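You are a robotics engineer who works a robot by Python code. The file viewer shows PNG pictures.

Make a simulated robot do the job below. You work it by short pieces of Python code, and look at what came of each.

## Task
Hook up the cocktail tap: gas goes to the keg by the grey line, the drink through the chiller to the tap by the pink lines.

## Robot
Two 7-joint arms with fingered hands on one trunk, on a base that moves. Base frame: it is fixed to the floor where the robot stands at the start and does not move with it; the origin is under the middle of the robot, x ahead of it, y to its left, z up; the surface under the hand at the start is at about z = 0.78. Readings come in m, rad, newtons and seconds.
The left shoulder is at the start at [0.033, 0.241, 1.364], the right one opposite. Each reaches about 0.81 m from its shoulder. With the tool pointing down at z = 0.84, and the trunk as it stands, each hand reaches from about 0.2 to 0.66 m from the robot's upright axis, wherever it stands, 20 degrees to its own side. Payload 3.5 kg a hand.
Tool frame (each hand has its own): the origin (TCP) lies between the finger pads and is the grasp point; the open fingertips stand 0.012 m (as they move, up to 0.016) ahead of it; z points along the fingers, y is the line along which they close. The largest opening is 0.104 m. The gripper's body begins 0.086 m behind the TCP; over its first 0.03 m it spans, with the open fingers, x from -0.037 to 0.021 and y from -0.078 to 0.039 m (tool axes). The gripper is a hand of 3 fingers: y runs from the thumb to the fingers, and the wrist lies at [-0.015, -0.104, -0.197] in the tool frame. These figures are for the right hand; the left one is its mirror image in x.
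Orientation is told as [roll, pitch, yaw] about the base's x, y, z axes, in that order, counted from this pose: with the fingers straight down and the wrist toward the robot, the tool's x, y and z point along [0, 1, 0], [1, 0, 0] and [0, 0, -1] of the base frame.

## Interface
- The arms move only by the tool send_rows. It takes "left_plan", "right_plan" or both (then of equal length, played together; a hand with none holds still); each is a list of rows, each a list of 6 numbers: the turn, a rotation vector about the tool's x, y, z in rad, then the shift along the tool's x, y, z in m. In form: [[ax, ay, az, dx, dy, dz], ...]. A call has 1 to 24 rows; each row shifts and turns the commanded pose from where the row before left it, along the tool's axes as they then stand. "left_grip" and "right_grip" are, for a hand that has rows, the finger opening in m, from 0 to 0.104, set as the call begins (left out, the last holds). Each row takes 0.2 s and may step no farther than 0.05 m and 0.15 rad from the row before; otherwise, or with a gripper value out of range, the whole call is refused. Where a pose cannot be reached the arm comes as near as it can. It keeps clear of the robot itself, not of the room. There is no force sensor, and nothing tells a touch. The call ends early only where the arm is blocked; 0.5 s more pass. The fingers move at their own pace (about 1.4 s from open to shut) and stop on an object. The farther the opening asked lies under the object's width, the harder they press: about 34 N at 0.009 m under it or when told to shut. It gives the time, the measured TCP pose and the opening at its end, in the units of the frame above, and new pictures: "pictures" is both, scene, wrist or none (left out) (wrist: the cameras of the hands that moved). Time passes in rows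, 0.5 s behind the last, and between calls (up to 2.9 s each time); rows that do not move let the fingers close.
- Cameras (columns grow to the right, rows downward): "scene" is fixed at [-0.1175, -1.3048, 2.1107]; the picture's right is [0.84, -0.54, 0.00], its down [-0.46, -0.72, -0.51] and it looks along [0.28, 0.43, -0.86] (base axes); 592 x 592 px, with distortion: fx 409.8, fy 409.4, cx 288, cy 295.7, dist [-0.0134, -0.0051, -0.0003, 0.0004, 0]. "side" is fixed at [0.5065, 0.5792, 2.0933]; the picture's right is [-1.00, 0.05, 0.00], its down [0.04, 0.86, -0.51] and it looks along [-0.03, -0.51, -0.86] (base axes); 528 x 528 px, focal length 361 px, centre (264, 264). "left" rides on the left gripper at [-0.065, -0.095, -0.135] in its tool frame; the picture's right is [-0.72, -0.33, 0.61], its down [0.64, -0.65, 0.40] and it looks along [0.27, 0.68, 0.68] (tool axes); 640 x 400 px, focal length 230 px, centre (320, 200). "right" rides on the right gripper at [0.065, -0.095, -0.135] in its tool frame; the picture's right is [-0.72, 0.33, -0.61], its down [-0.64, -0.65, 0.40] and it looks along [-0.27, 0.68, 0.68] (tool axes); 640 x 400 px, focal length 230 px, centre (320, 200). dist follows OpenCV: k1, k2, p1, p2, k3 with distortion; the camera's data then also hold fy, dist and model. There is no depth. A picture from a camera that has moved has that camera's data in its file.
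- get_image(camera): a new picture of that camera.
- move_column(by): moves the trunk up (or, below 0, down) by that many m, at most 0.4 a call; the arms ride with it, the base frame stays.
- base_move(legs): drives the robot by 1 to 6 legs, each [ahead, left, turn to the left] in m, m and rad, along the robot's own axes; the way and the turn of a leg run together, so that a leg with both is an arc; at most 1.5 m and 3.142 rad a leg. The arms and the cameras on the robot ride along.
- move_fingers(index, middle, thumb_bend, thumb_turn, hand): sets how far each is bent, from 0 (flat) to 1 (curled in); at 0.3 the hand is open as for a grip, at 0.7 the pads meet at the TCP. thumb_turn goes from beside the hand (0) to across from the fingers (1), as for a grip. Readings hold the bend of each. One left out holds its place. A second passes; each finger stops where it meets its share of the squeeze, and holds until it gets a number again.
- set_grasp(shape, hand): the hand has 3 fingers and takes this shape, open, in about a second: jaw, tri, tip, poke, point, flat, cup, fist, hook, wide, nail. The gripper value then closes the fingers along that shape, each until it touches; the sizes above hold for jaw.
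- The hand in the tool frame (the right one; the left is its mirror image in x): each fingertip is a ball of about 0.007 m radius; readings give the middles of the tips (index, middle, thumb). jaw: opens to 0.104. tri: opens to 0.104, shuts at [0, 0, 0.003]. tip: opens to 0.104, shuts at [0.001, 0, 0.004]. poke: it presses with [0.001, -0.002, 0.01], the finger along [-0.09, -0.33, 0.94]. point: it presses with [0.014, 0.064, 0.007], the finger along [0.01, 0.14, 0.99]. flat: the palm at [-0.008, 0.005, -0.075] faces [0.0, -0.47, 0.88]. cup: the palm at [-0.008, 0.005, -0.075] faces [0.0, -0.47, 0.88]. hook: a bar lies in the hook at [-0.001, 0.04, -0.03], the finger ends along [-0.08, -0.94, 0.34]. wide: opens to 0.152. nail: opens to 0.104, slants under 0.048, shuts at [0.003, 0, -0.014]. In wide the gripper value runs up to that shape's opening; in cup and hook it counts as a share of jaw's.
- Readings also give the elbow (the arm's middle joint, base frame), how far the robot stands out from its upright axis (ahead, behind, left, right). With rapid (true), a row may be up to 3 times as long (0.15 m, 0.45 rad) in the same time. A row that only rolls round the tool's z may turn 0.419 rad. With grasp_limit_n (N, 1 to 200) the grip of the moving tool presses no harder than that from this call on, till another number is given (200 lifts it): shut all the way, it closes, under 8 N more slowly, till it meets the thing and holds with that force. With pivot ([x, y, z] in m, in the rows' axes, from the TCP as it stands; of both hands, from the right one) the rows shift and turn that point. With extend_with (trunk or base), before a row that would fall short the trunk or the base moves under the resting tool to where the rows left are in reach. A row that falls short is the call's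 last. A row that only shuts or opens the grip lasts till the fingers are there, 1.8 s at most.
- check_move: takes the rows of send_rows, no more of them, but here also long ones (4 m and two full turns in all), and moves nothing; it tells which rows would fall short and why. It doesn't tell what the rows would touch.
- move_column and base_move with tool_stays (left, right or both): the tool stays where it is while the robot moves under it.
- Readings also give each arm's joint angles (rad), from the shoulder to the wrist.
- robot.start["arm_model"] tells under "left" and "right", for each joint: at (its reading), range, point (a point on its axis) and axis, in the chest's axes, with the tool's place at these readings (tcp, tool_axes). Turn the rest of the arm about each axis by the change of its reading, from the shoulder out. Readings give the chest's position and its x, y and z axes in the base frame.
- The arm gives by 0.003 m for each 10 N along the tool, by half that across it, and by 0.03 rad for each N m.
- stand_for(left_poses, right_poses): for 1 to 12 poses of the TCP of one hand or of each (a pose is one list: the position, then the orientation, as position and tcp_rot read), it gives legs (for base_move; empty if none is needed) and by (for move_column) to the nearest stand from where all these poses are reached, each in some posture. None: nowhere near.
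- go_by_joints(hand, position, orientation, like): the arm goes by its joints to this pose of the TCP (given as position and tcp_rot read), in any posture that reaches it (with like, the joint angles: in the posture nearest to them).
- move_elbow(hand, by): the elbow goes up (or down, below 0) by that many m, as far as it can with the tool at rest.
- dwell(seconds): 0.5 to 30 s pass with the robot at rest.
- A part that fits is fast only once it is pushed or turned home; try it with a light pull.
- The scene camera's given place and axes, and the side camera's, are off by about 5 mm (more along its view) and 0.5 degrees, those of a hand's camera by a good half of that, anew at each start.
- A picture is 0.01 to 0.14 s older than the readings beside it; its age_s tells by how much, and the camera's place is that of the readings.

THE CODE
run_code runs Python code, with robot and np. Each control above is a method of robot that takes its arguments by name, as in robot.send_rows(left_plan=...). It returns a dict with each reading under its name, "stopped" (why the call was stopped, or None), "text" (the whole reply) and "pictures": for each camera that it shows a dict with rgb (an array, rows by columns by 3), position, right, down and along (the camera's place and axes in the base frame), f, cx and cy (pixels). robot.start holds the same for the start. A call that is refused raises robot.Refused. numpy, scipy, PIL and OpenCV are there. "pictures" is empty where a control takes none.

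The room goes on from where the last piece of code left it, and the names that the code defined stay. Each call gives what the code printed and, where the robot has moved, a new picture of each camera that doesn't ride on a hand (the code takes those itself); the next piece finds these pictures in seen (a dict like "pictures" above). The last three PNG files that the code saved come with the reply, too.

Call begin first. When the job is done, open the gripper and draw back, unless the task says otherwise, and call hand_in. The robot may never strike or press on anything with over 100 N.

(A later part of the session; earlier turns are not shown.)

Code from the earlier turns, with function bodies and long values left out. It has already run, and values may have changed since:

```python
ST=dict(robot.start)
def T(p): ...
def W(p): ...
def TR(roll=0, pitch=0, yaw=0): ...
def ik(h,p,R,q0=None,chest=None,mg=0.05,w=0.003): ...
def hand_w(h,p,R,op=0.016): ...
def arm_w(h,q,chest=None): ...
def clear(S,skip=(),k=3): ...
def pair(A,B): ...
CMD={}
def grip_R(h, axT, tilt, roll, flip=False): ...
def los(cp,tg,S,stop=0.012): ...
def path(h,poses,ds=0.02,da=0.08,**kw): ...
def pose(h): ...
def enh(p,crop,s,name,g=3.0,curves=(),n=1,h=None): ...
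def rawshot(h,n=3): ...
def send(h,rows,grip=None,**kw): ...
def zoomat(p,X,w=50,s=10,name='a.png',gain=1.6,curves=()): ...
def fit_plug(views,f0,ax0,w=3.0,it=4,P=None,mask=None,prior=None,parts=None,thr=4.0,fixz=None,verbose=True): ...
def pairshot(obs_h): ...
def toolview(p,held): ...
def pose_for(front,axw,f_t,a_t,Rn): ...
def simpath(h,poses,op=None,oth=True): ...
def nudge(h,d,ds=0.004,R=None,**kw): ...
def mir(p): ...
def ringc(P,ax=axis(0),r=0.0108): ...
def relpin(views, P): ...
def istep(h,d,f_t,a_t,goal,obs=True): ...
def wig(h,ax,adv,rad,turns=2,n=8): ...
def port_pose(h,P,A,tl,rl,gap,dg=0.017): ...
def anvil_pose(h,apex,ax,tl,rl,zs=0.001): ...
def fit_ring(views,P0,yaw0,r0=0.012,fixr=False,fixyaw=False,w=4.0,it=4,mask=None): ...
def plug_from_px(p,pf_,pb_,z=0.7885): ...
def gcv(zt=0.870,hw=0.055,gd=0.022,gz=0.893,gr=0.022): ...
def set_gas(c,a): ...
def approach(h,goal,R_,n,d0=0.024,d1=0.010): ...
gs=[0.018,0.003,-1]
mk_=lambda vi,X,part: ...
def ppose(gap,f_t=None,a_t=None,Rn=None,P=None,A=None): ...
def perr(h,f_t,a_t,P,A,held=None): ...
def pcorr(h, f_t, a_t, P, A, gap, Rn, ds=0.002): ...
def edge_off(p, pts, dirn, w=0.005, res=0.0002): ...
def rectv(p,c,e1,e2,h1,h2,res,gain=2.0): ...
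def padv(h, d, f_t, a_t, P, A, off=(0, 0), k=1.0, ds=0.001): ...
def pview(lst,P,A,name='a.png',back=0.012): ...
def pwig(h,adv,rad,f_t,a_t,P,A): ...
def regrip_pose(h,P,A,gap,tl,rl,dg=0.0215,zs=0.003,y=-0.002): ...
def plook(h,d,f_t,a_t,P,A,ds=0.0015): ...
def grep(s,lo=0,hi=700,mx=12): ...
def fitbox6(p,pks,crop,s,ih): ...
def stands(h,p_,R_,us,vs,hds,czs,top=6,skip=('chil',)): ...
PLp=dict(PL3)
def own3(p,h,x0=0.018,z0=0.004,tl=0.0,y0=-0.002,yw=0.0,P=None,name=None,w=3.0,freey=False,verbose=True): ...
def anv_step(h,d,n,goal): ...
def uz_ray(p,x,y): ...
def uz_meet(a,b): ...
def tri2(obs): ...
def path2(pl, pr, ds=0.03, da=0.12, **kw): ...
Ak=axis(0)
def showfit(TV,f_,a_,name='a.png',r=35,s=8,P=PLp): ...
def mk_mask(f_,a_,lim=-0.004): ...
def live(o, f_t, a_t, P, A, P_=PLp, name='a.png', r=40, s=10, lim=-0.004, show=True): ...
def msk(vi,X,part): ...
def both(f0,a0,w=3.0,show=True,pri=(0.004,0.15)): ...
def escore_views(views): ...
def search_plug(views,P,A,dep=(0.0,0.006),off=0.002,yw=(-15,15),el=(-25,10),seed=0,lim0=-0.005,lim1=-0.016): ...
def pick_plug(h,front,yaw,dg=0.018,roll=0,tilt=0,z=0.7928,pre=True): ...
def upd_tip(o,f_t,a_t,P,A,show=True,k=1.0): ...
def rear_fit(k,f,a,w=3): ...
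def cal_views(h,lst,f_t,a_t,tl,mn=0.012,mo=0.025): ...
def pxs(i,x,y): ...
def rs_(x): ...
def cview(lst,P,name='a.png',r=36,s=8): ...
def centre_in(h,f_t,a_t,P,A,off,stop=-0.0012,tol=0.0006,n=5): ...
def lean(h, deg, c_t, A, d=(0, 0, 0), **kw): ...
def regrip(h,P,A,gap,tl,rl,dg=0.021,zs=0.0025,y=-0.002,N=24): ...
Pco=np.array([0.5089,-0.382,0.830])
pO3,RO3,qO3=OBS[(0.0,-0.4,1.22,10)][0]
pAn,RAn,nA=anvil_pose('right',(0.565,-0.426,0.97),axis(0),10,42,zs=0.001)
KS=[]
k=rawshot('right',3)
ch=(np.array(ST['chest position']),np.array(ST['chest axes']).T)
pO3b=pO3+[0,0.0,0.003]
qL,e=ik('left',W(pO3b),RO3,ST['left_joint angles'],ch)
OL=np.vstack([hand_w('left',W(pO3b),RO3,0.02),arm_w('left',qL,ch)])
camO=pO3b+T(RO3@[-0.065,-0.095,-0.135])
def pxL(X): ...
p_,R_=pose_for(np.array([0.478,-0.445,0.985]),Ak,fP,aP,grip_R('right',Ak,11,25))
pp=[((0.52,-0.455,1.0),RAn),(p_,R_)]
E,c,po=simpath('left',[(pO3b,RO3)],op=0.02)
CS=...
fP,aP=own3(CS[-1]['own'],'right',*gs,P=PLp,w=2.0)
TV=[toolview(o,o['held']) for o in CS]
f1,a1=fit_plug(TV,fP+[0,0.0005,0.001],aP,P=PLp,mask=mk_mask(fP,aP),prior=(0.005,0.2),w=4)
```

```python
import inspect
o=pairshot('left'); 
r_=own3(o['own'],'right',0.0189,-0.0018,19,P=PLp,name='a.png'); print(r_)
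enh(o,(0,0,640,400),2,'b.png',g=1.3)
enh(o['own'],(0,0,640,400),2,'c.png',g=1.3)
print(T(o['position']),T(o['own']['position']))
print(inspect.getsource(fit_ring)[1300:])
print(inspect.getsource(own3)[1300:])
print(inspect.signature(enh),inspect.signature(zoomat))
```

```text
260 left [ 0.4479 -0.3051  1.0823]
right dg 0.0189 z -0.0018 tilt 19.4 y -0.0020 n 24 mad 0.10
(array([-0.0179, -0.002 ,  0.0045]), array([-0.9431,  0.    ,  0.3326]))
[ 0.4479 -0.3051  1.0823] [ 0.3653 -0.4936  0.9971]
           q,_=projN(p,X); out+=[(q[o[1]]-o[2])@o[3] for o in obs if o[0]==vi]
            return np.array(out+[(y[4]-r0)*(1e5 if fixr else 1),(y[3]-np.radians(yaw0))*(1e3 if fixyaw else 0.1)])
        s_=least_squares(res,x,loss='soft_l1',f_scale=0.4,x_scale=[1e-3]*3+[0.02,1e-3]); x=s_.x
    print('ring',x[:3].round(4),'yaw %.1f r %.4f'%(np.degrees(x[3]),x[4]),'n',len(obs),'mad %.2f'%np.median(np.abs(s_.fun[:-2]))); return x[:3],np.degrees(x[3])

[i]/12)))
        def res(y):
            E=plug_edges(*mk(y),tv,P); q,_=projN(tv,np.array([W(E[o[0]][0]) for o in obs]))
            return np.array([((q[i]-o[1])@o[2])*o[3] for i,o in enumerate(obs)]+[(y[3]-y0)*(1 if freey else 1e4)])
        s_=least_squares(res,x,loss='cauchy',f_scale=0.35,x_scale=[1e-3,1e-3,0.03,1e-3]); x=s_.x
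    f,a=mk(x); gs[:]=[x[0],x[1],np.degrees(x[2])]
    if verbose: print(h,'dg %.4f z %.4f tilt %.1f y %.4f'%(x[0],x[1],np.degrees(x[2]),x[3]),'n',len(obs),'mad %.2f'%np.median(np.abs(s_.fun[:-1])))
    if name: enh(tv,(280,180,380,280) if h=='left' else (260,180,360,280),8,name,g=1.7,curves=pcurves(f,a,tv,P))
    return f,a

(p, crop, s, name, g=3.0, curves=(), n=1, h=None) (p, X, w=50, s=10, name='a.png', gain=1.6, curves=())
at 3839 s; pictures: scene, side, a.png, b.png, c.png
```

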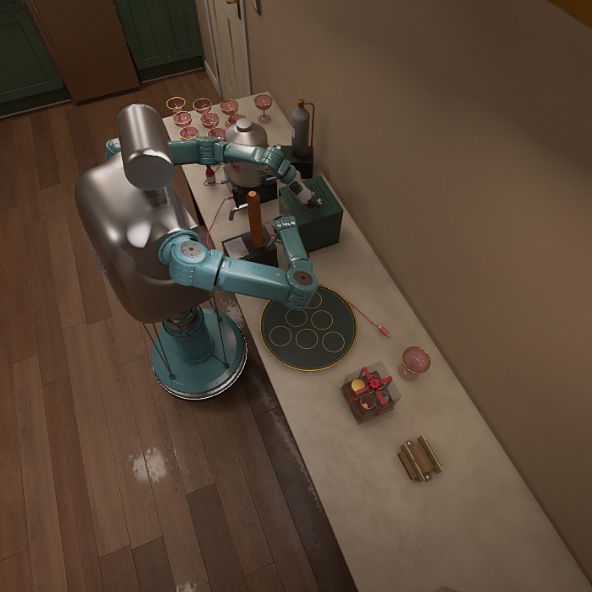

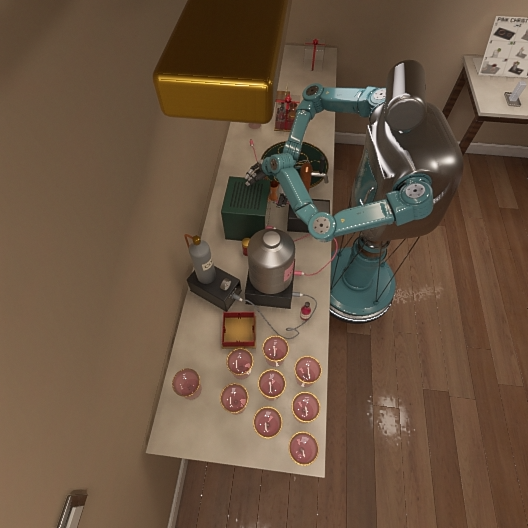

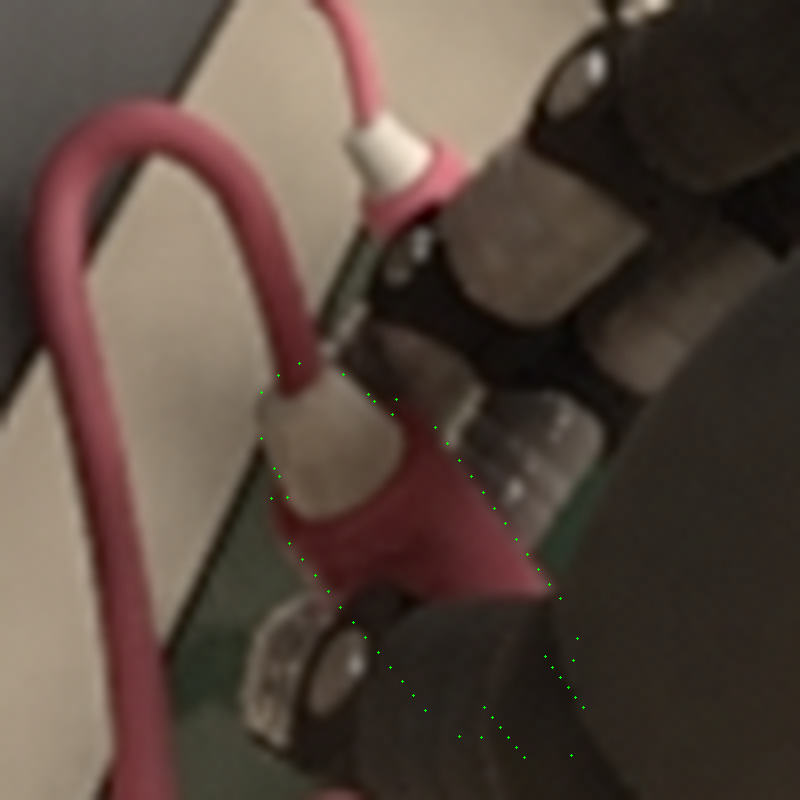

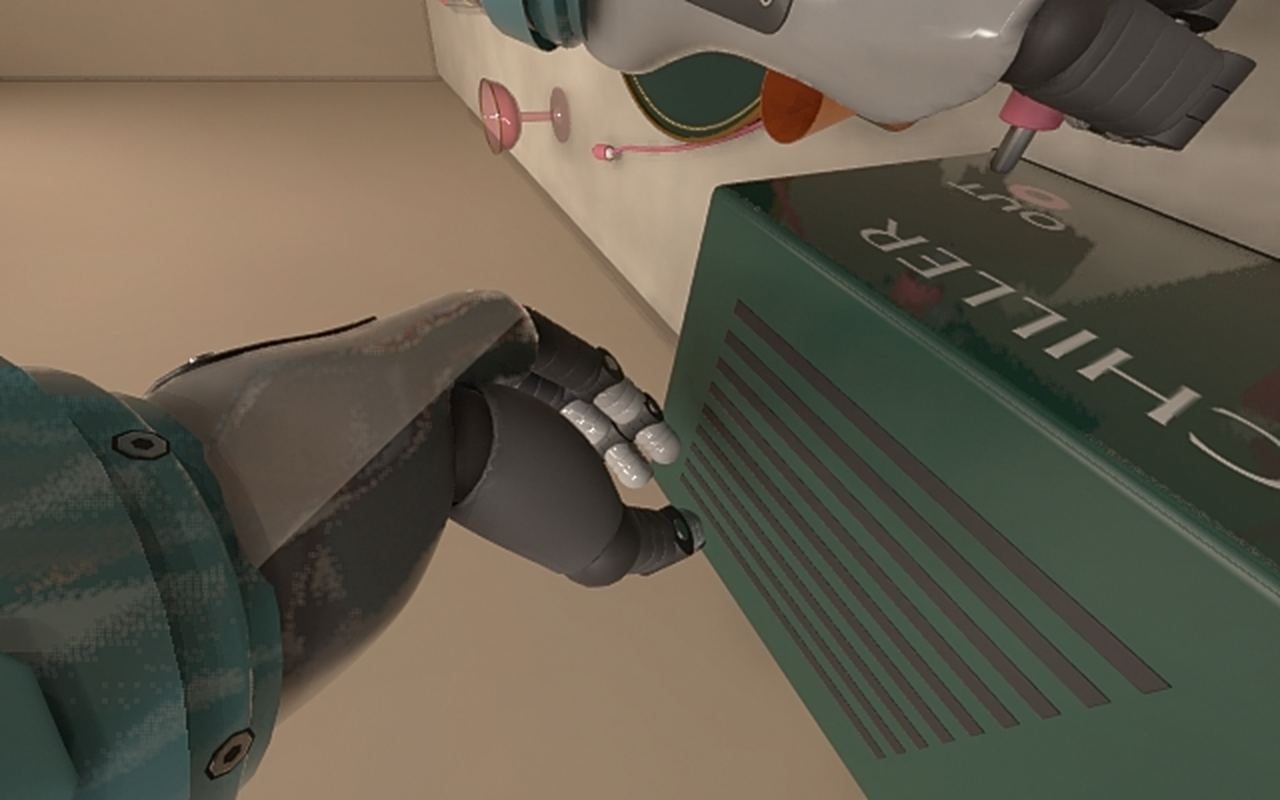

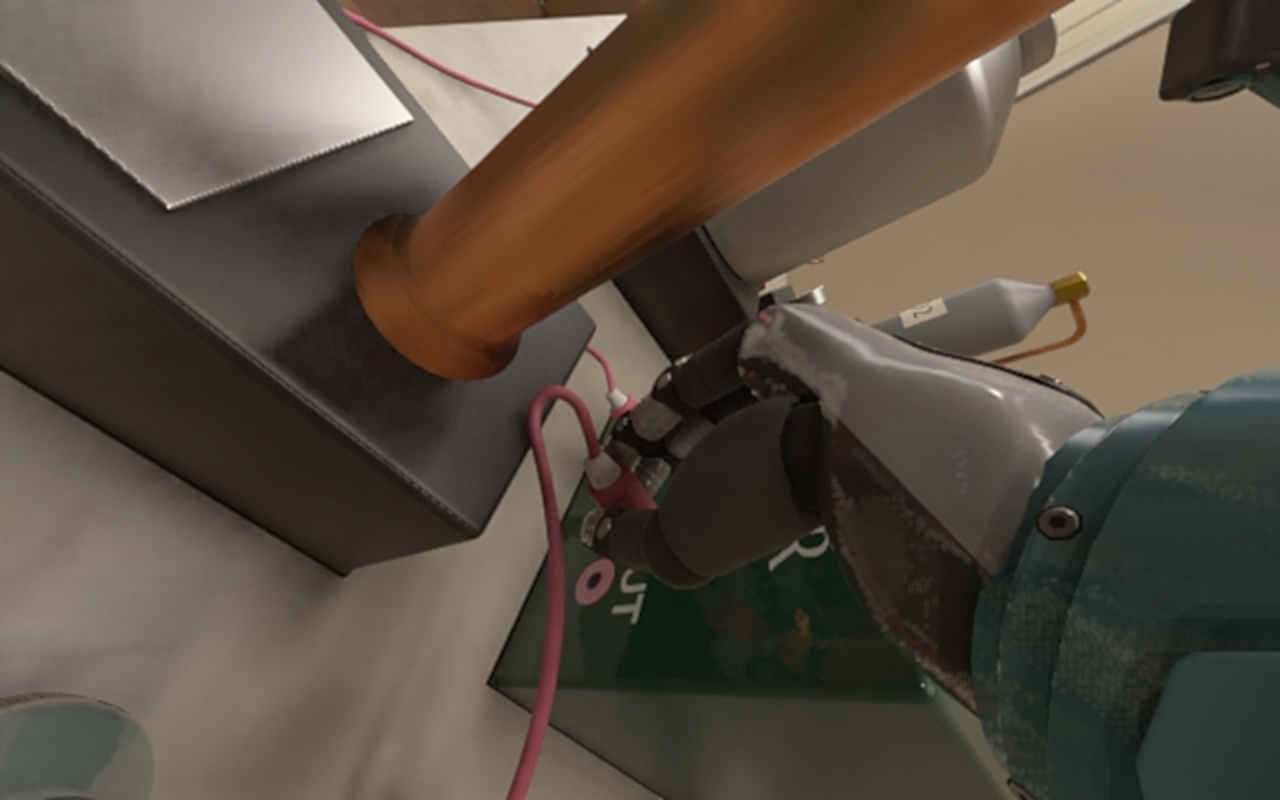

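```python
Pco0=np.array([0.5089,-0.382,0.830])
PcoR,_=fit_ring([o['own']],Pco0,0,fixr=True,fixyaw=True)
PcoL,_=fit_ring([o],Pco0,0,fixr=True,fixyaw=True)
PcoB,_=fit_ring([o,o['own']],Pco0,0,fixr=True,fixyaw=True)
f1,a1=r_
perr('right',f1,a1,Pco0,Ak,o['held'])
for tl in (11,15,19,22):
    for ro in (0,5,10):
        p_,R_=pose_for(Pco0-0.018*Ak,Ak,f1,np.array([-np.cos(np.radians(tl)),0,np.sin(np.radians(tl))]),grip_R('right',Ak,tl,ro))
        print(tl,ro,p_.round(4),simpath('right',[(p_,R_)],0.018))
nudge('right',np.array([0.010,0,0.002]),ds=0.003)
gs1=list(gs)
for k in range(3):
    o2=rawshot('right',1); own3(o2,'right',*gs,P=PLp); robot.dwell(seconds=1.0)
o=pairshot('left'); f1,a1=own3(o['own'],'right',*gs,P=PLp,name='a.png'); perr('right',f1,a1,Pco0,Ak,o['held'])
enh(o['own'],(200,150,400,350),4,'c.png',g=1.3)
```

```text
ring [ 0.5082 -0.3902  0.8323] yaw 0.0 r 0.0120 n 60 mad 0.09
ring [ 0.5103 -0.3886  0.8269] yaw -0.0 r 0.0120 n 58 mad 0.13
ring [ 0.5097 -0.3887  0.8301] yaw 0.0 r 0.0120 n 117 mad 0.32
  tip: along -14.7 left -5.5 up 51.4 | yaw 0.3 el -6.6
sim right ikerr 0.0000 [(0.0133, 'a:chil'), (0.0169, 'h:chil'), (0.0206, 'h:tapb'), (0.0283, 'h:tower')] other 0.051 q [ 1.3   0.62 -1.69  1.72  1.16 -0.62 -0.27]
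11 0 [ 0.4725 -0.38    0.831 ] (np.float64(1.4063789502006117e-05), 0.0133, 0.050897181635805755)
sim right ikerr 0.0000 [(0.0169, 'h:chil'), (0.019, 'a:chil'), (0.0212, 'h:tapb'), (0.0293, 'h:tower')] other 0.056 q [ 1.27  0.66 -1.68  1.72  1.21 -0.52 -0.33]
11 5 [ 0.4725 -0.3801  0.8311] (np.float64(2.4969996307613156e-05), 0.0169, 0.0561751419665638)
sim right ikerr 0.0001 [(0.0169, 'h:chil'), (0.0219, 'h:tapb'), (0.0265, 'h:sbottle'), (0.0268, 'a:chil')] other 0.061 q [ 1.24  0.7  -1.68  1.72  1.29 -0.41 -0.43]
11 10 [ 0.4725 -0.3802  0.8313] (np.float64(5.420543356451357e-05), 0.0169, 0.06078289417910816)
sim right ikerr 0.0000 [(0.016, 'h:tapb'), (0.017, 'h:chil'), (0.0222, 'a:chil'), (0.0246, 'h:tower')] other 0.057 q [ 1.27  0.63 -1.68  1.77  0.99 -0.63 -0.17]
15 0 [ 0.4725 -0.38    0.8297] (np.float64(7.500833549014004e-06), 0.016, 0.05680076917942717)
sim right ikerr 0.0000 [(0.017, 'h:chil'), (0.017, 'h:tapb'), (0.0258, 'h:tower'), (0.0273, 'a:chil')] other 0.061 q [ 1.23  0.67 -1.66  1.77  1.01 -0.52 -0.21]
15 5 [ 0.4725 -0.38    0.8299] (np.float64(6.028723621149161e-06), 0.017, 0.06089917329037181)
sim right ikerr 0.0000 [(0.017, 'h:chil'), (0.0171, 'h:tapb'), (0.0186, 'h:sbottle'), (0.0266, 'h:tower')] other 0.065 q [ 1.21  0.71 -1.67  1.77  1.05 -0.4  -0.27]
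15 10 [ 0.4725 -0.38    0.83  ] (np.float64(1.3669886547982328e-05), 0.017, 0.06535022725950174)
sim right ikerr 0.0000 [(0.0115, 'h:tapb'), (0.0169, 'h:chil'), (0.0193, 'h:tower'), (0.0292, 'a:tower')] other 0.062 q [ 1.22  0.64 -1.65  1.81  0.83 -0.65 -0.1 ]
19 0 [ 0.4726 -0.38    0.8284] (np.float64(2.026596032670919e-05), 0.0115, 0.06173458167402589)
sim right ikerr 0.0000 [(0.0125, 'h:tapb'), (0.0169, 'h:chil'), (0.0214, 'h:sbottle'), (0.0223, 'h:tower')] other 0.066 q [ 1.18  0.68 -1.62  1.81  0.83 -0.54 -0.13]
19 5 [ 0.4726 -0.3799  0.8286] (np.float64(2.0159057741418747e-05), 0.0125, 0.06570305015722908)
sim right ikerr 0.0000 [(0.0115, 'h:sbottle'), (0.0118, 'h:tapb'), (0.0169, 'h:chil'), (0.0232, 'h:tower')] other 0.070 q [ 1.13  0.72 -1.6   1.81  0.84 -0.43 -0.16]
19 10 [ 0.4726 -0.3798  0.8288] (np.float64(2.0051238389077333e-05), 0.0115, 0.07000716140883337)
sim right ikerr 0.0000 [(0.0077, 'h:tapb'), (0.0139, 'h:tower'), (0.0168, 'h:chil'), (0.0243, 'a:tower')] other 0.065 q [ 1.18  0.65 -1.63  1.84  0.72 -0.66 -0.06]
22 0 [ 0.4727 -0.38    0.8274] (np.float64(2.9370720089398318e-05), 0.0077, 0.06546928258292123)
sim right ikerr 0.0000 [(0.0091, 'h:tapb'), (0.0168, 'h:chil'), (0.0168, 'h:sbottle'), (0.0197, 'h:tower')] other 0.069 q [ 1.13  0.69 -1.59  1.84  0.71 -0.56 -0.08]
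22 5 [ 0.4727 -0.3798  0.8276] (np.float64(3.0631216836690956e-05), 0.0091, 0.06934776567916773)
sim right ikerr 0.0000 [(0.0074, 'h:sbottle'), (0.0079, 'h:tapb'), (0.0168, 'h:chil'), (0.0207, 'h:tower')] other 0.074 q [ 1.07  0.72 -1.55  1.83  0.71 -0.46 -0.11]
22 10 [ 0.4727 -0.3796  0.8278] (np.float64(3.1936216656439446e-05), 0.0074, 0.07354817133839048)
right T [ 0.4713 -0.3881  0.8846] err mm [-2.1 -0.2 -1.1] rot [-1.  3. -7.] q [1.346, 0.728, -1.637, 1.869, 1.176, -0.611, -0.239]
right dg 0.0198 z -0.0014 tilt 17.0 y -0.0020 n 23 mad 0.18
right dg 0.0197 z -0.0014 tilt 17.2 y -0.0020 n 23 mad 0.15
right dg 0.0195 z -0.0014 tilt 17.2 y -0.0020 n 24 mad 0.19
261 left [ 0.4479 -0.3051  1.0823]
right dg 0.0195 z -0.0014 tilt 17.5 y -0.0020 n 24 mad 0.16
  tip: along -2.6 left -8.1 up 52.3 | yaw 0.2 el -4.7
at 3844 s; pictures: scene, side, a.png, c.png
```

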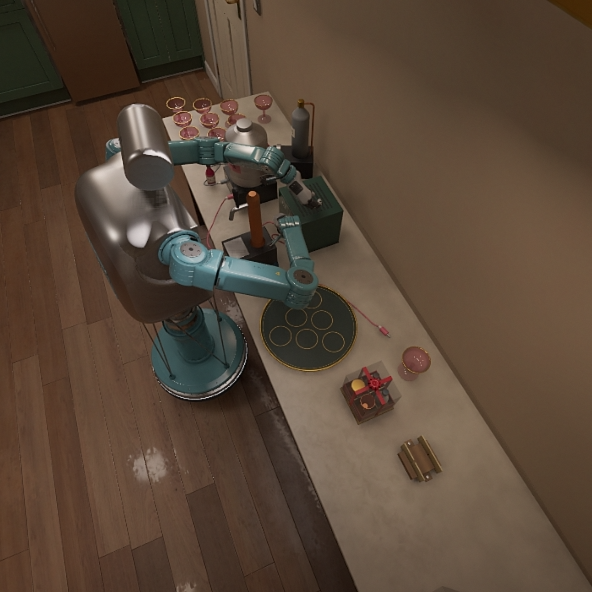

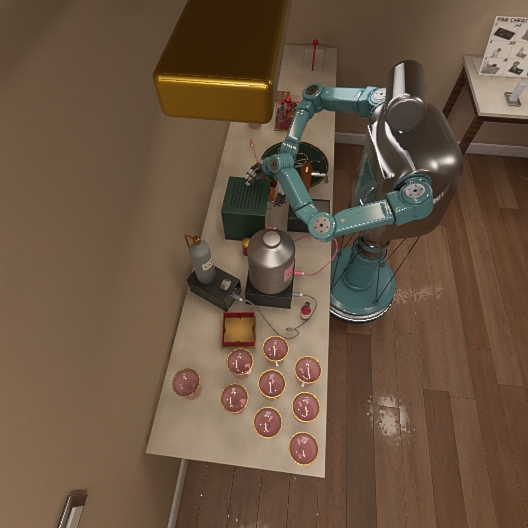

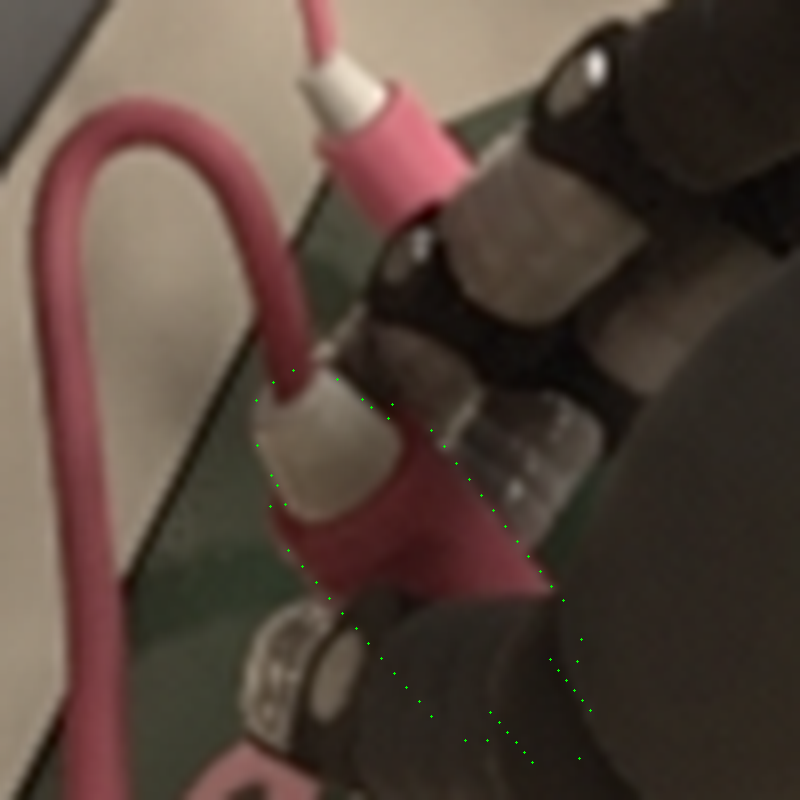

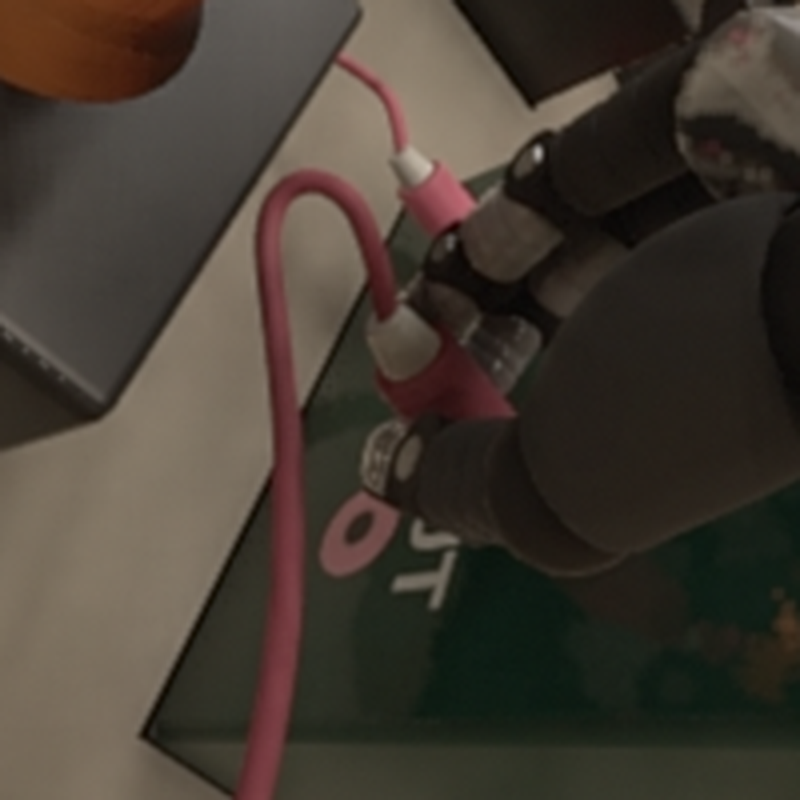

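```python
Pco=np.array([0.5097,-0.3889,0.830])
Rn1=grip_R('right',Ak,16,5)
p_,R_=pose_for(Pco-0.0205*Ak,Ak,f1,a1,Rn1)
print(p_)
simpath('right',[(p_+[0,0,0.05],R_),(p_,R_)],0.018)
tl_,Rl_=pose('left'); pl_=T(tl_)+np.array([0.03,-0.005,0])
simpath('left',[(pl_,CMD['left'][1])],0.02)
path2_sig=inspect.signature(path2); print(path2_sig)
path('right',[(p_+[0,0,0.05],R_),(p_,R_)],ds=0.008,da=0.04)
path('left',[(pl_,CMD['left'][1])],ds=0.015)
o=pairshot('left'); f1,a1=own3(o['own'],'right',*gs,P=PLp); perr('right',f1,a1,Pco,Ak,o['held'])
HS=[o]
live(o,f1,a1,Pco,Ak,name='a.png')
enh(o['own'],(200,150,400,350),4,'c.png',g=1.3)
```

```text
[ 0.4702 -0.3868  0.8288]
sim right ikerr 0.0000 [(0.0186, 'h:chil'), (0.0241, 'h:tower'), (0.0313, 'h:tapb'), (0.0455, 'a:tower')] other 0.053 q [ 1.29  0.74 -1.61  1.92  0.97 -0.62 -0.14]
sim right ikerr 0.0000 [(0.0119, 'h:tapb'), (0.0193, 'h:chil'), (0.0238, 'h:sbottle'), (0.0241, 'h:tower')] other 0.069 q [ 1.19  0.7  -1.64  1.82  0.89 -0.53 -0.16]
sim left ikerr 0.0000 [(0.0252, 'h:chil'), (0.0462, 'a:keg'), (0.0587, 'a:tower'), (0.0638, 'h:tower')] other 0.056 q [ 1.32  0.04 -1.13  1.27 -2.31  1.02  2.25]
(pl, pr, ds=0.03, da=0.12, **kw)
right T [ 0.4689 -0.3862  0.8288] err mm [-1.3  0.6 -0. ] rot [-3.  2.  4.] q [1.206, 0.696, -1.658, 1.819, 0.885, -0.527, -0.14]
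left T [ 0.6264 -0.3783  1.0136] err mm [-0.4  1.7  0.7] rot [1. 5. 2.] q [1.318, 0.049, -1.126, 1.278, -2.306, 1.031, 2.251]
262 left [ 0.4786 -0.3069  1.0817]
right dg 0.0211 z -0.0005 tilt 2.7 y -0.0020 n 14 mad 0.33
  tip: along -6.4 left 0.2 up 7.0 | yaw -1.0 el 14.7
  seen: along -5.4 across 0.5 (model -2.0), dir left 0.95 up -0.31, ang -3.4 (model -5.5)
at 3847 s; pictures: scene, side, a.png, c.png
```

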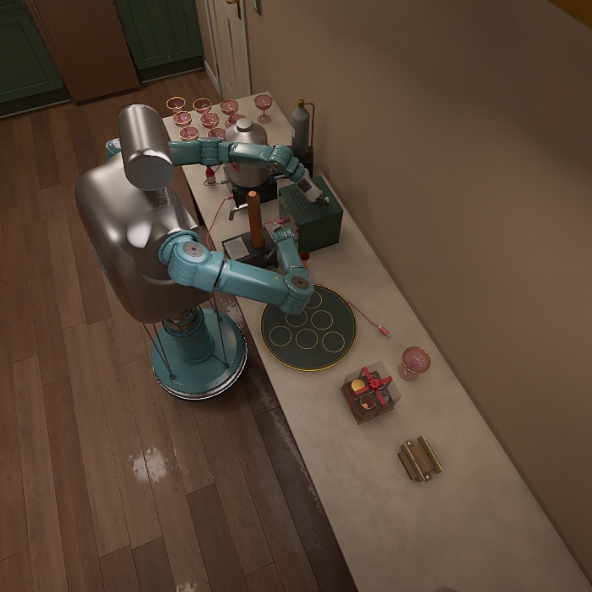

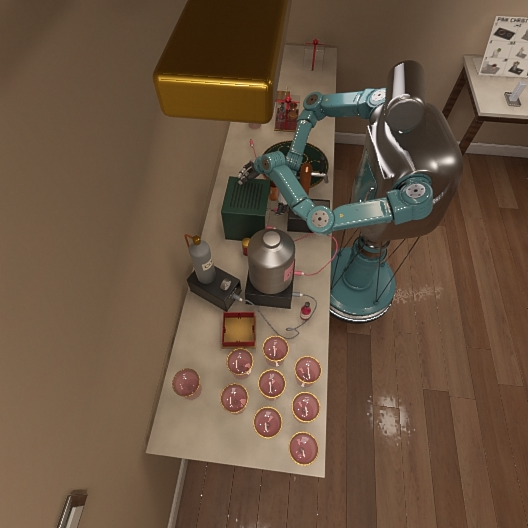

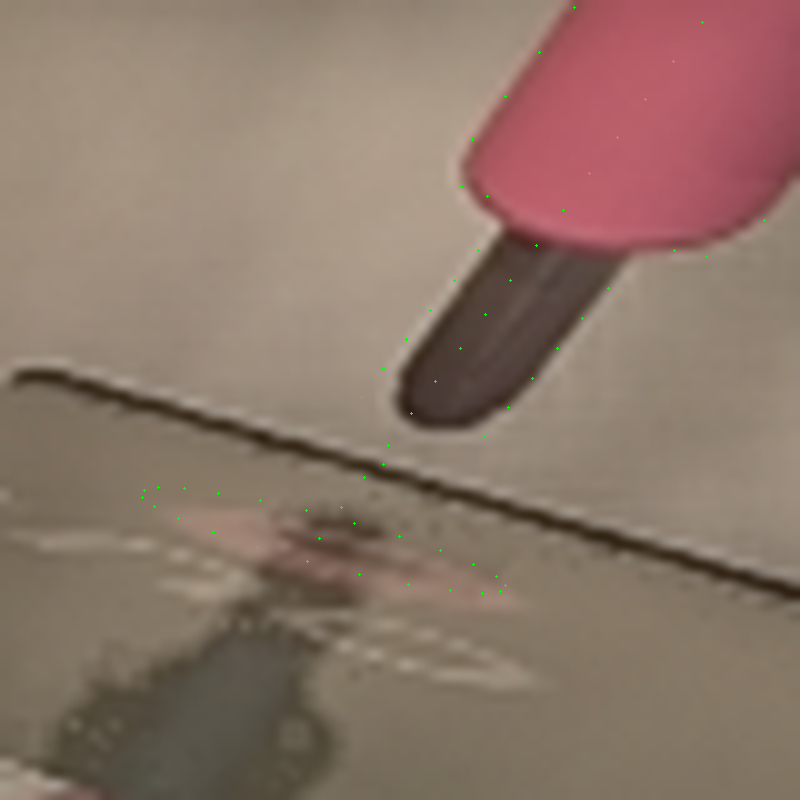

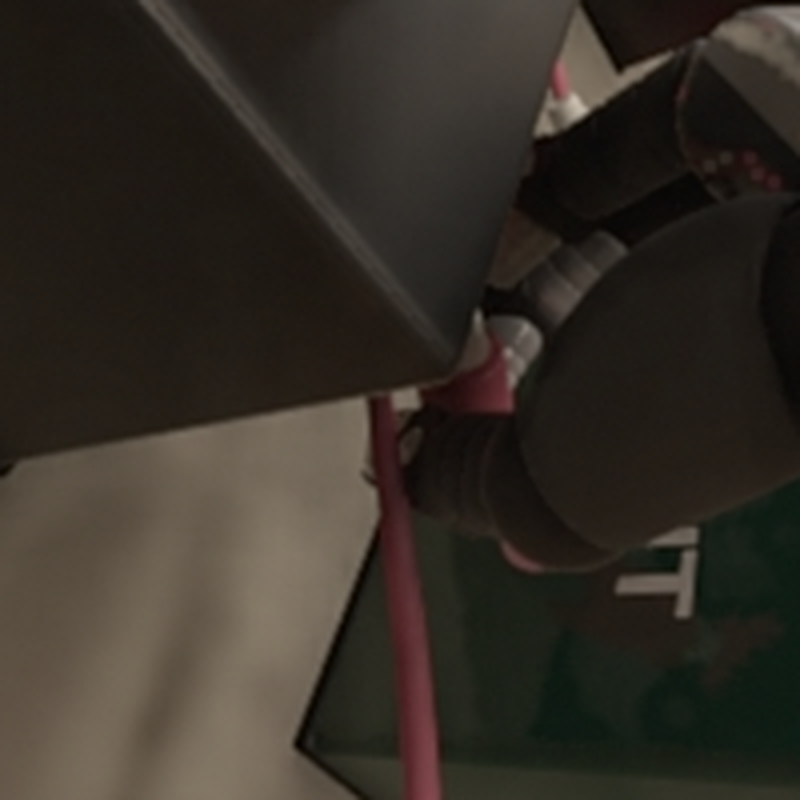

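```python
def mkfa(h,dg,z,tl,y=-0.002):
    sg=1 if h=='left' else -1; a=np.array([sg*np.cos(np.radians(tl)),0,np.sin(np.radians(tl))]); return np.array([0,y,z])+a*dg,a
f1,a1=mkfa('right',0.0195,-0.0014,17.5)
perr('right',f1,a1,Pco,Ak,o['held'])
Pl,_=fit_ring([o],Pco,0,fixr=True,fixyaw=True)
f2,a2=live(o,f1,a1,Pco,Ak,name='a.png')
print(f2,a2)
enh(o,(0,0,640,400),2,'b.png',g=1.3)
camo=np.array([-0.065,-0.095,-0.135]); 
def campx(h,p,R,X):
    s=1 if h=='right' else -1
    c=W(p)+R@np.array([0.065*s,-0.095,-0.135]); rr=R@np.array([-0.72,0.33*s,-0.61*s]); dd=R@np.array([-0.64*s,-0.65,0.40]); ll=R@np.array([-0.27*s,0.68,0.68]); d=W(X)-c
    return T(c).round(3),np.array([320+230*d@rr/(d@ll),200+230*d@dd/(d@ll)]).round(0)
pl_=T(CMD['left'][0])
for d,rpy in [((0,0.05,0),(45,11,-85)),((0,0.09,0),(45,11,-85)),((0,0.09,0),(55,11,-85)),((0,0.07,-0.01),(58,11,-85)),((0,0.07,-0.01),(58,0,-85)),((0.01,0.1,0),(55,0,-95)),((0.0,0.06,0),(50,20,-85)),((0,0.06,0),(50,11,-100))]:
    print(d,rpy,campx('left',pl_+d,TR(*rpy),Pco)); simpath('left',[(pl_+d,TR(*rpy))],0.02)
```

```text
tip: along -7.1 left 0.9 up -1.3 | yaw 0.2 el -0.1
ring [ 0.5112 -0.389   0.8235] yaw 0.0 r 0.0120 n 39 mad 0.13
  seen: along -7.3 across 1.1 (model 1.2), dir left 0.95 up -0.31, ang -1.2 (model 0.2)
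[ 0.4876 -0.3879  0.8286] [ 0.9995 -0.0267 -0.0153]
(0, 0.05, 0) (45, 11, -85) (array([ 0.479, -0.259,  1.08 ]), array([491.,  39.]))
sim left ikerr 0.0000 [(0.0253, 'h:chil'), (0.0337, 'a:keg'), (0.0515, 'a:kegn'), (0.0833, 'a:tower')] other 0.114 q [ 1.3   0.17 -1.1   1.36 -2.24  1.03  2.19]
(0, 0.09, 0) (45, 11, -85) (array([ 0.479, -0.219,  1.08 ]), array([453.,  27.]))
sim left ikerr 0.0000 [(0.0241, 'a:keg'), (0.0253, 'h:chil'), (0.0341, 'a:kegn'), (0.081, 'h:keg')] other 0.124 q [ 1.29  0.27 -1.07  1.4  -2.18  1.03  2.13]
(0, 0.09, 0) (55, 11, -85) (array([ 0.472, -0.215,  1.055]), array([445., -13.]))
sim left ikerr 0.0000 [(0.0189, 'a:keg'), (0.025, 'h:chil'), (0.0388, 'a:kegn'), (0.0763, 'h:keg')] other 0.119 q [ 1.22  0.34 -1.1   1.53 -2.34  0.9   2.15]
(0, 0.07, -0.01) (58, 11, -85) (array([ 0.471, -0.233,  1.037]), array([453., -21.]))
sim left ikerr 0.0000 [(0.015, 'h:chil'), (0.0223, 'a:keg'), (0.0501, 'a:kegn'), (0.075, 'a:tower')] other 0.110 q [ 1.19  0.3  -1.13  1.53 -2.44  0.85  2.2 ]
(0, 0.07, -0.01) (58, 0, -85) (array([ 0.47 , -0.228,  1.019]), array([508., -26.]))
sim left ikerr 0.0000 [(0.0141, 'a:keg'), (0.0182, 'h:chil'), (0.0455, 'a:kegn'), (0.0733, 'h:keg')] other 0.113 q [ 1.11  0.34 -1.06  1.55 -2.39  0.7   2.2 ]
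(0.01, 0.1, 0) (55, 0, -95) (array([ 0.498, -0.172,  1.037]), array([463.,  -3.]))
sim left ikerr 0.0000 [(-0.0104, 'a:keg'), (0.0032, 'a:kegn'), (0.0264, 'h:chil'), (0.0317, 'h:keg')] other 0.120 q [ 1.15  0.37 -0.96  1.39 -1.86  0.76  1.66]
(0.0, 0.06, 0) (50, 20, -85) (array([ 0.475, -0.256,  1.08 ]), array([442.,  13.]))
sim left ikerr 0.0000 [(0.0228, 'h:chil'), (0.0377, 'a:keg'), (0.0544, 'a:kegn'), (0.076, 'a:tower')] other 0.112 q [ 1.33  0.18 -1.17  1.4  -2.34  1.08  2.18]
(0, 0.06, 0) (50, 11, -100) (array([ 0.499, -0.21 ,  1.067]), array([441.,  37.]))
sim left ikerr 0.0000 [(0.0179, 'a:keg'), (0.0251, 'h:chil'), (0.0306, 'a:kegn'), (0.0729, 'h:keg')] other 0.115 q [ 1.26  0.26 -1.05  1.35 -1.97  0.95  1.72]
at 3847 s; pictures: a.png, b.png
```

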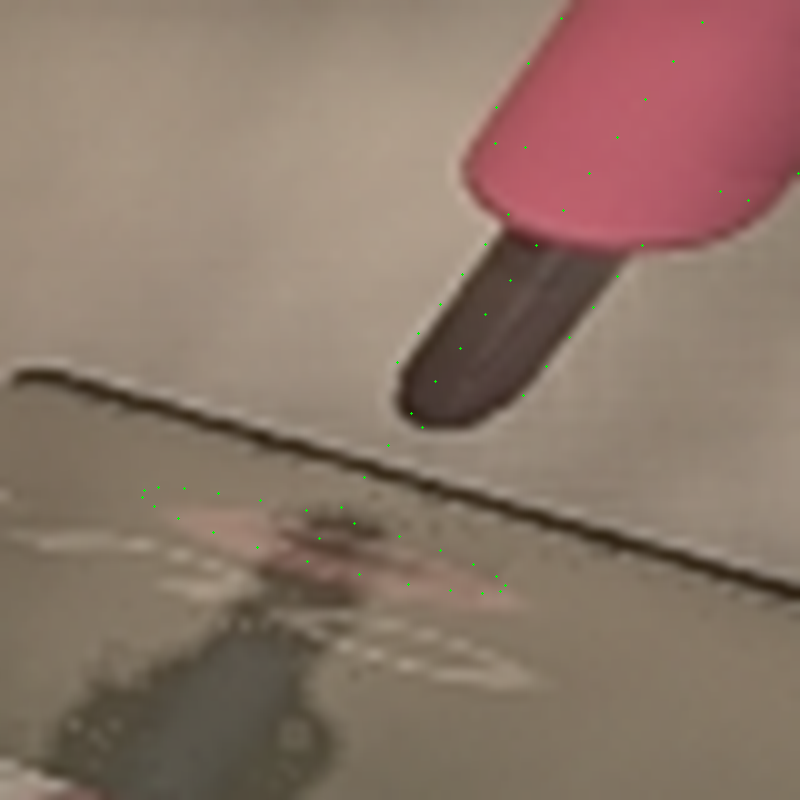

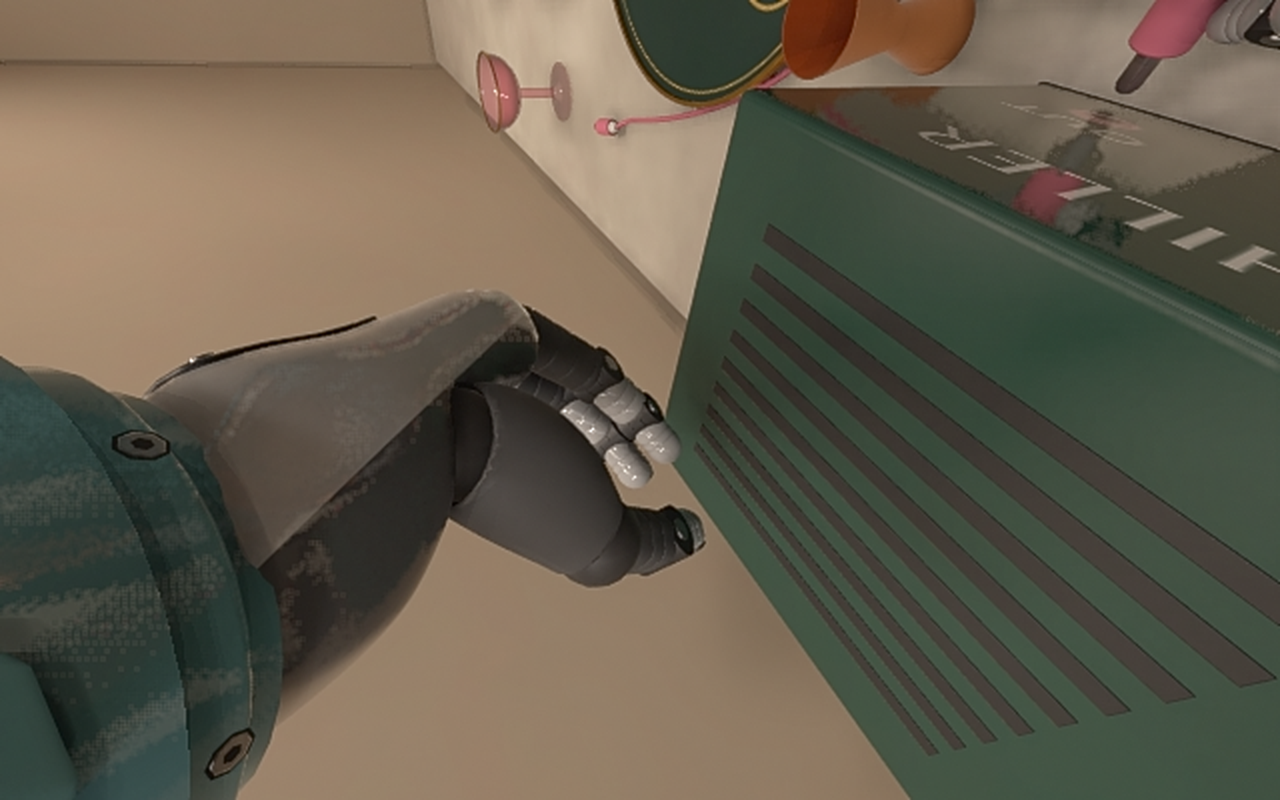

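```python
Pco=np.array([0.5104,-0.3870,0.830])
centre_in('right',f1,a1,Pco,Ak,(0,0))
live(HS[-1],f1,a1,Pco,Ak,name='a.png')
```

```text
right T [ 0.4712 -0.3866  0.8263] err mm [-1.  -0.4 -3.3] rot [-3.  4.  3.] q [1.211, 0.693, -1.66, 1.81, 0.897, -0.522, -0.15]
263 left [ 0.4787 -0.3069  1.0817]
  tip: along -5.8 left -0.9 up -2.2 | yaw 0.2 el -0.1
  lag along 1.4 0.0109 [[0.0082, 0.0105, 0.0042], [-0.0073, 0.0122, 0.004], [-0.0002, -0.0142, 0.0029]]
right T [ 0.4728 -0.3848  0.8289] err mm [-1.4  0.9 -2. ] rot [-3.  2.  4.] q [1.218, 0.691, -1.662, 1.803, 0.911, -0.522, -0.159]
264 left [ 0.4786 -0.3069  1.0817]
  tip: along -3.8 left -0.1 up -0.4 | yaw 0.2 el -0.1
  lag along 1.5 0.0109 [[0.0082, 0.0105, 0.0042], [-0.0073, 0.0122, 0.004], [-0.0002, -0.0142, 0.0029]]
right T [ 0.4733 -0.3847  0.8295] err mm [-2.5  0.9 -1.7] rot [-3.  2.  2.] q [1.222, 0.689, -1.663, 1.799, 0.918, -0.52, -0.162]
265 left [ 0.4787 -0.3069  1.0817]
  tip: along -2.7 left -0.2 up 0.7 | yaw 0.1 el -0.1
  lag along 1.9 0.0109 [[0.0082, 0.0105, 0.0042], [-0.0073, 0.0122, 0.004], [-0.0002, -0.0142, 0.0029]]
right T [ 0.4749 -0.3852  0.8287] err mm [-1.8  0.2 -2. ] rot [-3.  2.  2.] q [1.225, 0.689, -1.665, 1.796, 0.925, -0.518, -0.168]
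266 left [ 0.4786 -0.3069  1.0817]
  tip: along -1.2 left -0.7 up 0.3 | yaw 0.2 el -0.1
  lag along 1.3 0.0109 [[0.0082, 0.0105, 0.0042], [-0.0073, 0.0122, 0.004], [-0.0002, -0.0142, 0.0029]]
right T [ 0.4749 -0.3852  0.8287] err mm [-1.8 -0.2 -1.8] rot [-3.  2.  2.] q [1.225, 0.689, -1.665, 1.796, 0.925, -0.518, -0.168]
267 left [ 0.4787 -0.3069  1.0817]
  tip: along -1.2 left -0.7 up 0.3 | yaw 0.2 el -0.1
  lag along 1.3 0.0109 [[0.0082, 0.0105, 0.0042], [-0.0073, 0.0122, 0.004], [-0.0002, -0.0142, 0.0029]]
  seen: along -0.9 across -0.4 (model -0.7), dir left 0.95 up -0.30, ang -2.1 (model 0.2)
at 3853 s; pictures: scene, side, a.png
```

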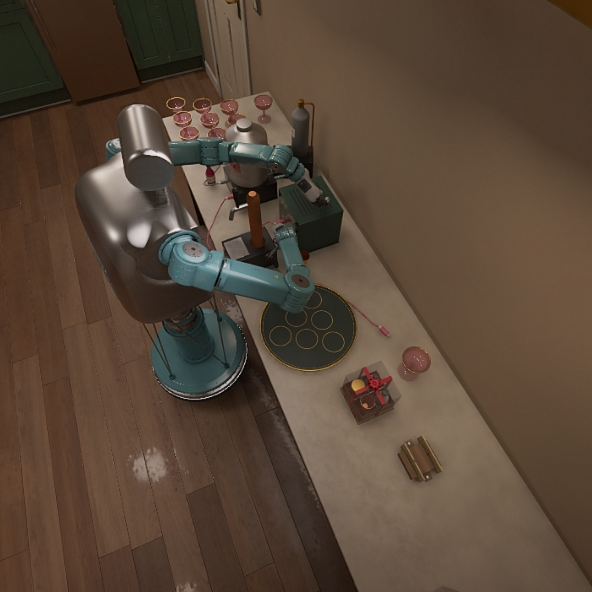

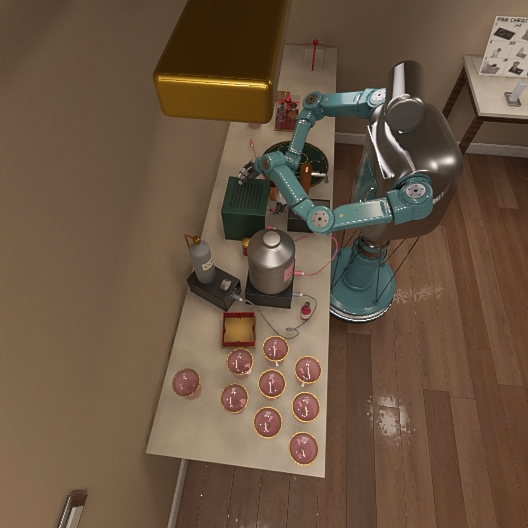

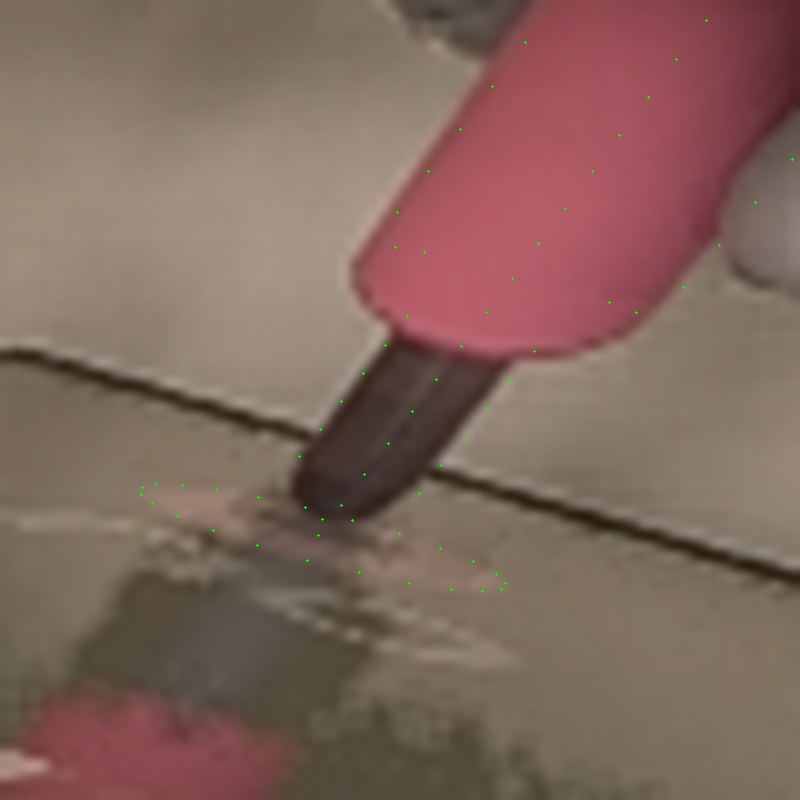

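```python
for k in range(3):
    e=padv('right',0.0018,f1,a1,Pco,Ak,off=(-0.0002,0.0002),k=0.5)
    live(HS[-1],f1,a1,Pco,Ak,name='abc'[k]+'.png')
```

```text
right T [ 0.4776 -0.385   0.828 ] err mm [-0.9 -0.2 -2.5] rot [-3.  4.  5.] q [1.227, 0.682, -1.669, 1.784, 0.934, -0.511, -0.176]
268 left [ 0.4784 -0.3069  1.0818]
  tip: along 1.0 left -0.3 up -0.7 | yaw 0.2 el -0.2
  lag along 1.0 0.0098 [[0.0096, 0.0092, 0.0033], [-0.0087, 0.0114, 0.0035], [0.0015, -0.0119, 0.0031]]
  seen: along 1.3 across -1.2 (model -0.0), dir left 0.95 up -0.30, ang -5.1 (model 0.2)
right T [ 0.478  -0.384   0.8289] err mm [-2.2  0.8 -2.1] rot [-3.  4.  5.] q [1.23, 0.681, -1.669, 1.78, 0.942, -0.511, -0.182]
269 left [ 0.4784 -0.3069  1.0819]
  tip: along 1.7 left 0.5 up 0.0 | yaw 0.2 el -0.2
  lag along 2.1 0.0098 [[0.0096, 0.0092, 0.0033], [-0.0084, 0.0111, 0.0046], [0.0015, -0.0119, 0.0031]]
  seen: along 2.1 across -1.0 (model 0.5), dir left 0.95 up -0.30, ang -4.2 (model 0.3)
right T [ 0.4811 -0.3862  0.8288] err mm [-0.9 -1.1 -2.2] rot [-5.  4.  3.] q [1.236, 0.681, -1.674, 1.77, 0.958, -0.504, -0.195]
270 left [ 0.4785 -0.3069  1.0818]
  tip: along 4.9 left -1.1 up -0.9 | yaw 0.1 el -0.1
  lag along 0.7 0.0082 [[0.0089, 0.0076, 0.0038], [-0.0095, 0.0106, 0.0033], [0.0003, -0.0118, 0.0025]]
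  seen: along 4.7 across -1.8 (model -0.8), dir left 0.95 up -0.30, ang -0.1 (model 0.2)
at 3857 s; pictures: scene, side, a.png, b.png, c.png
```

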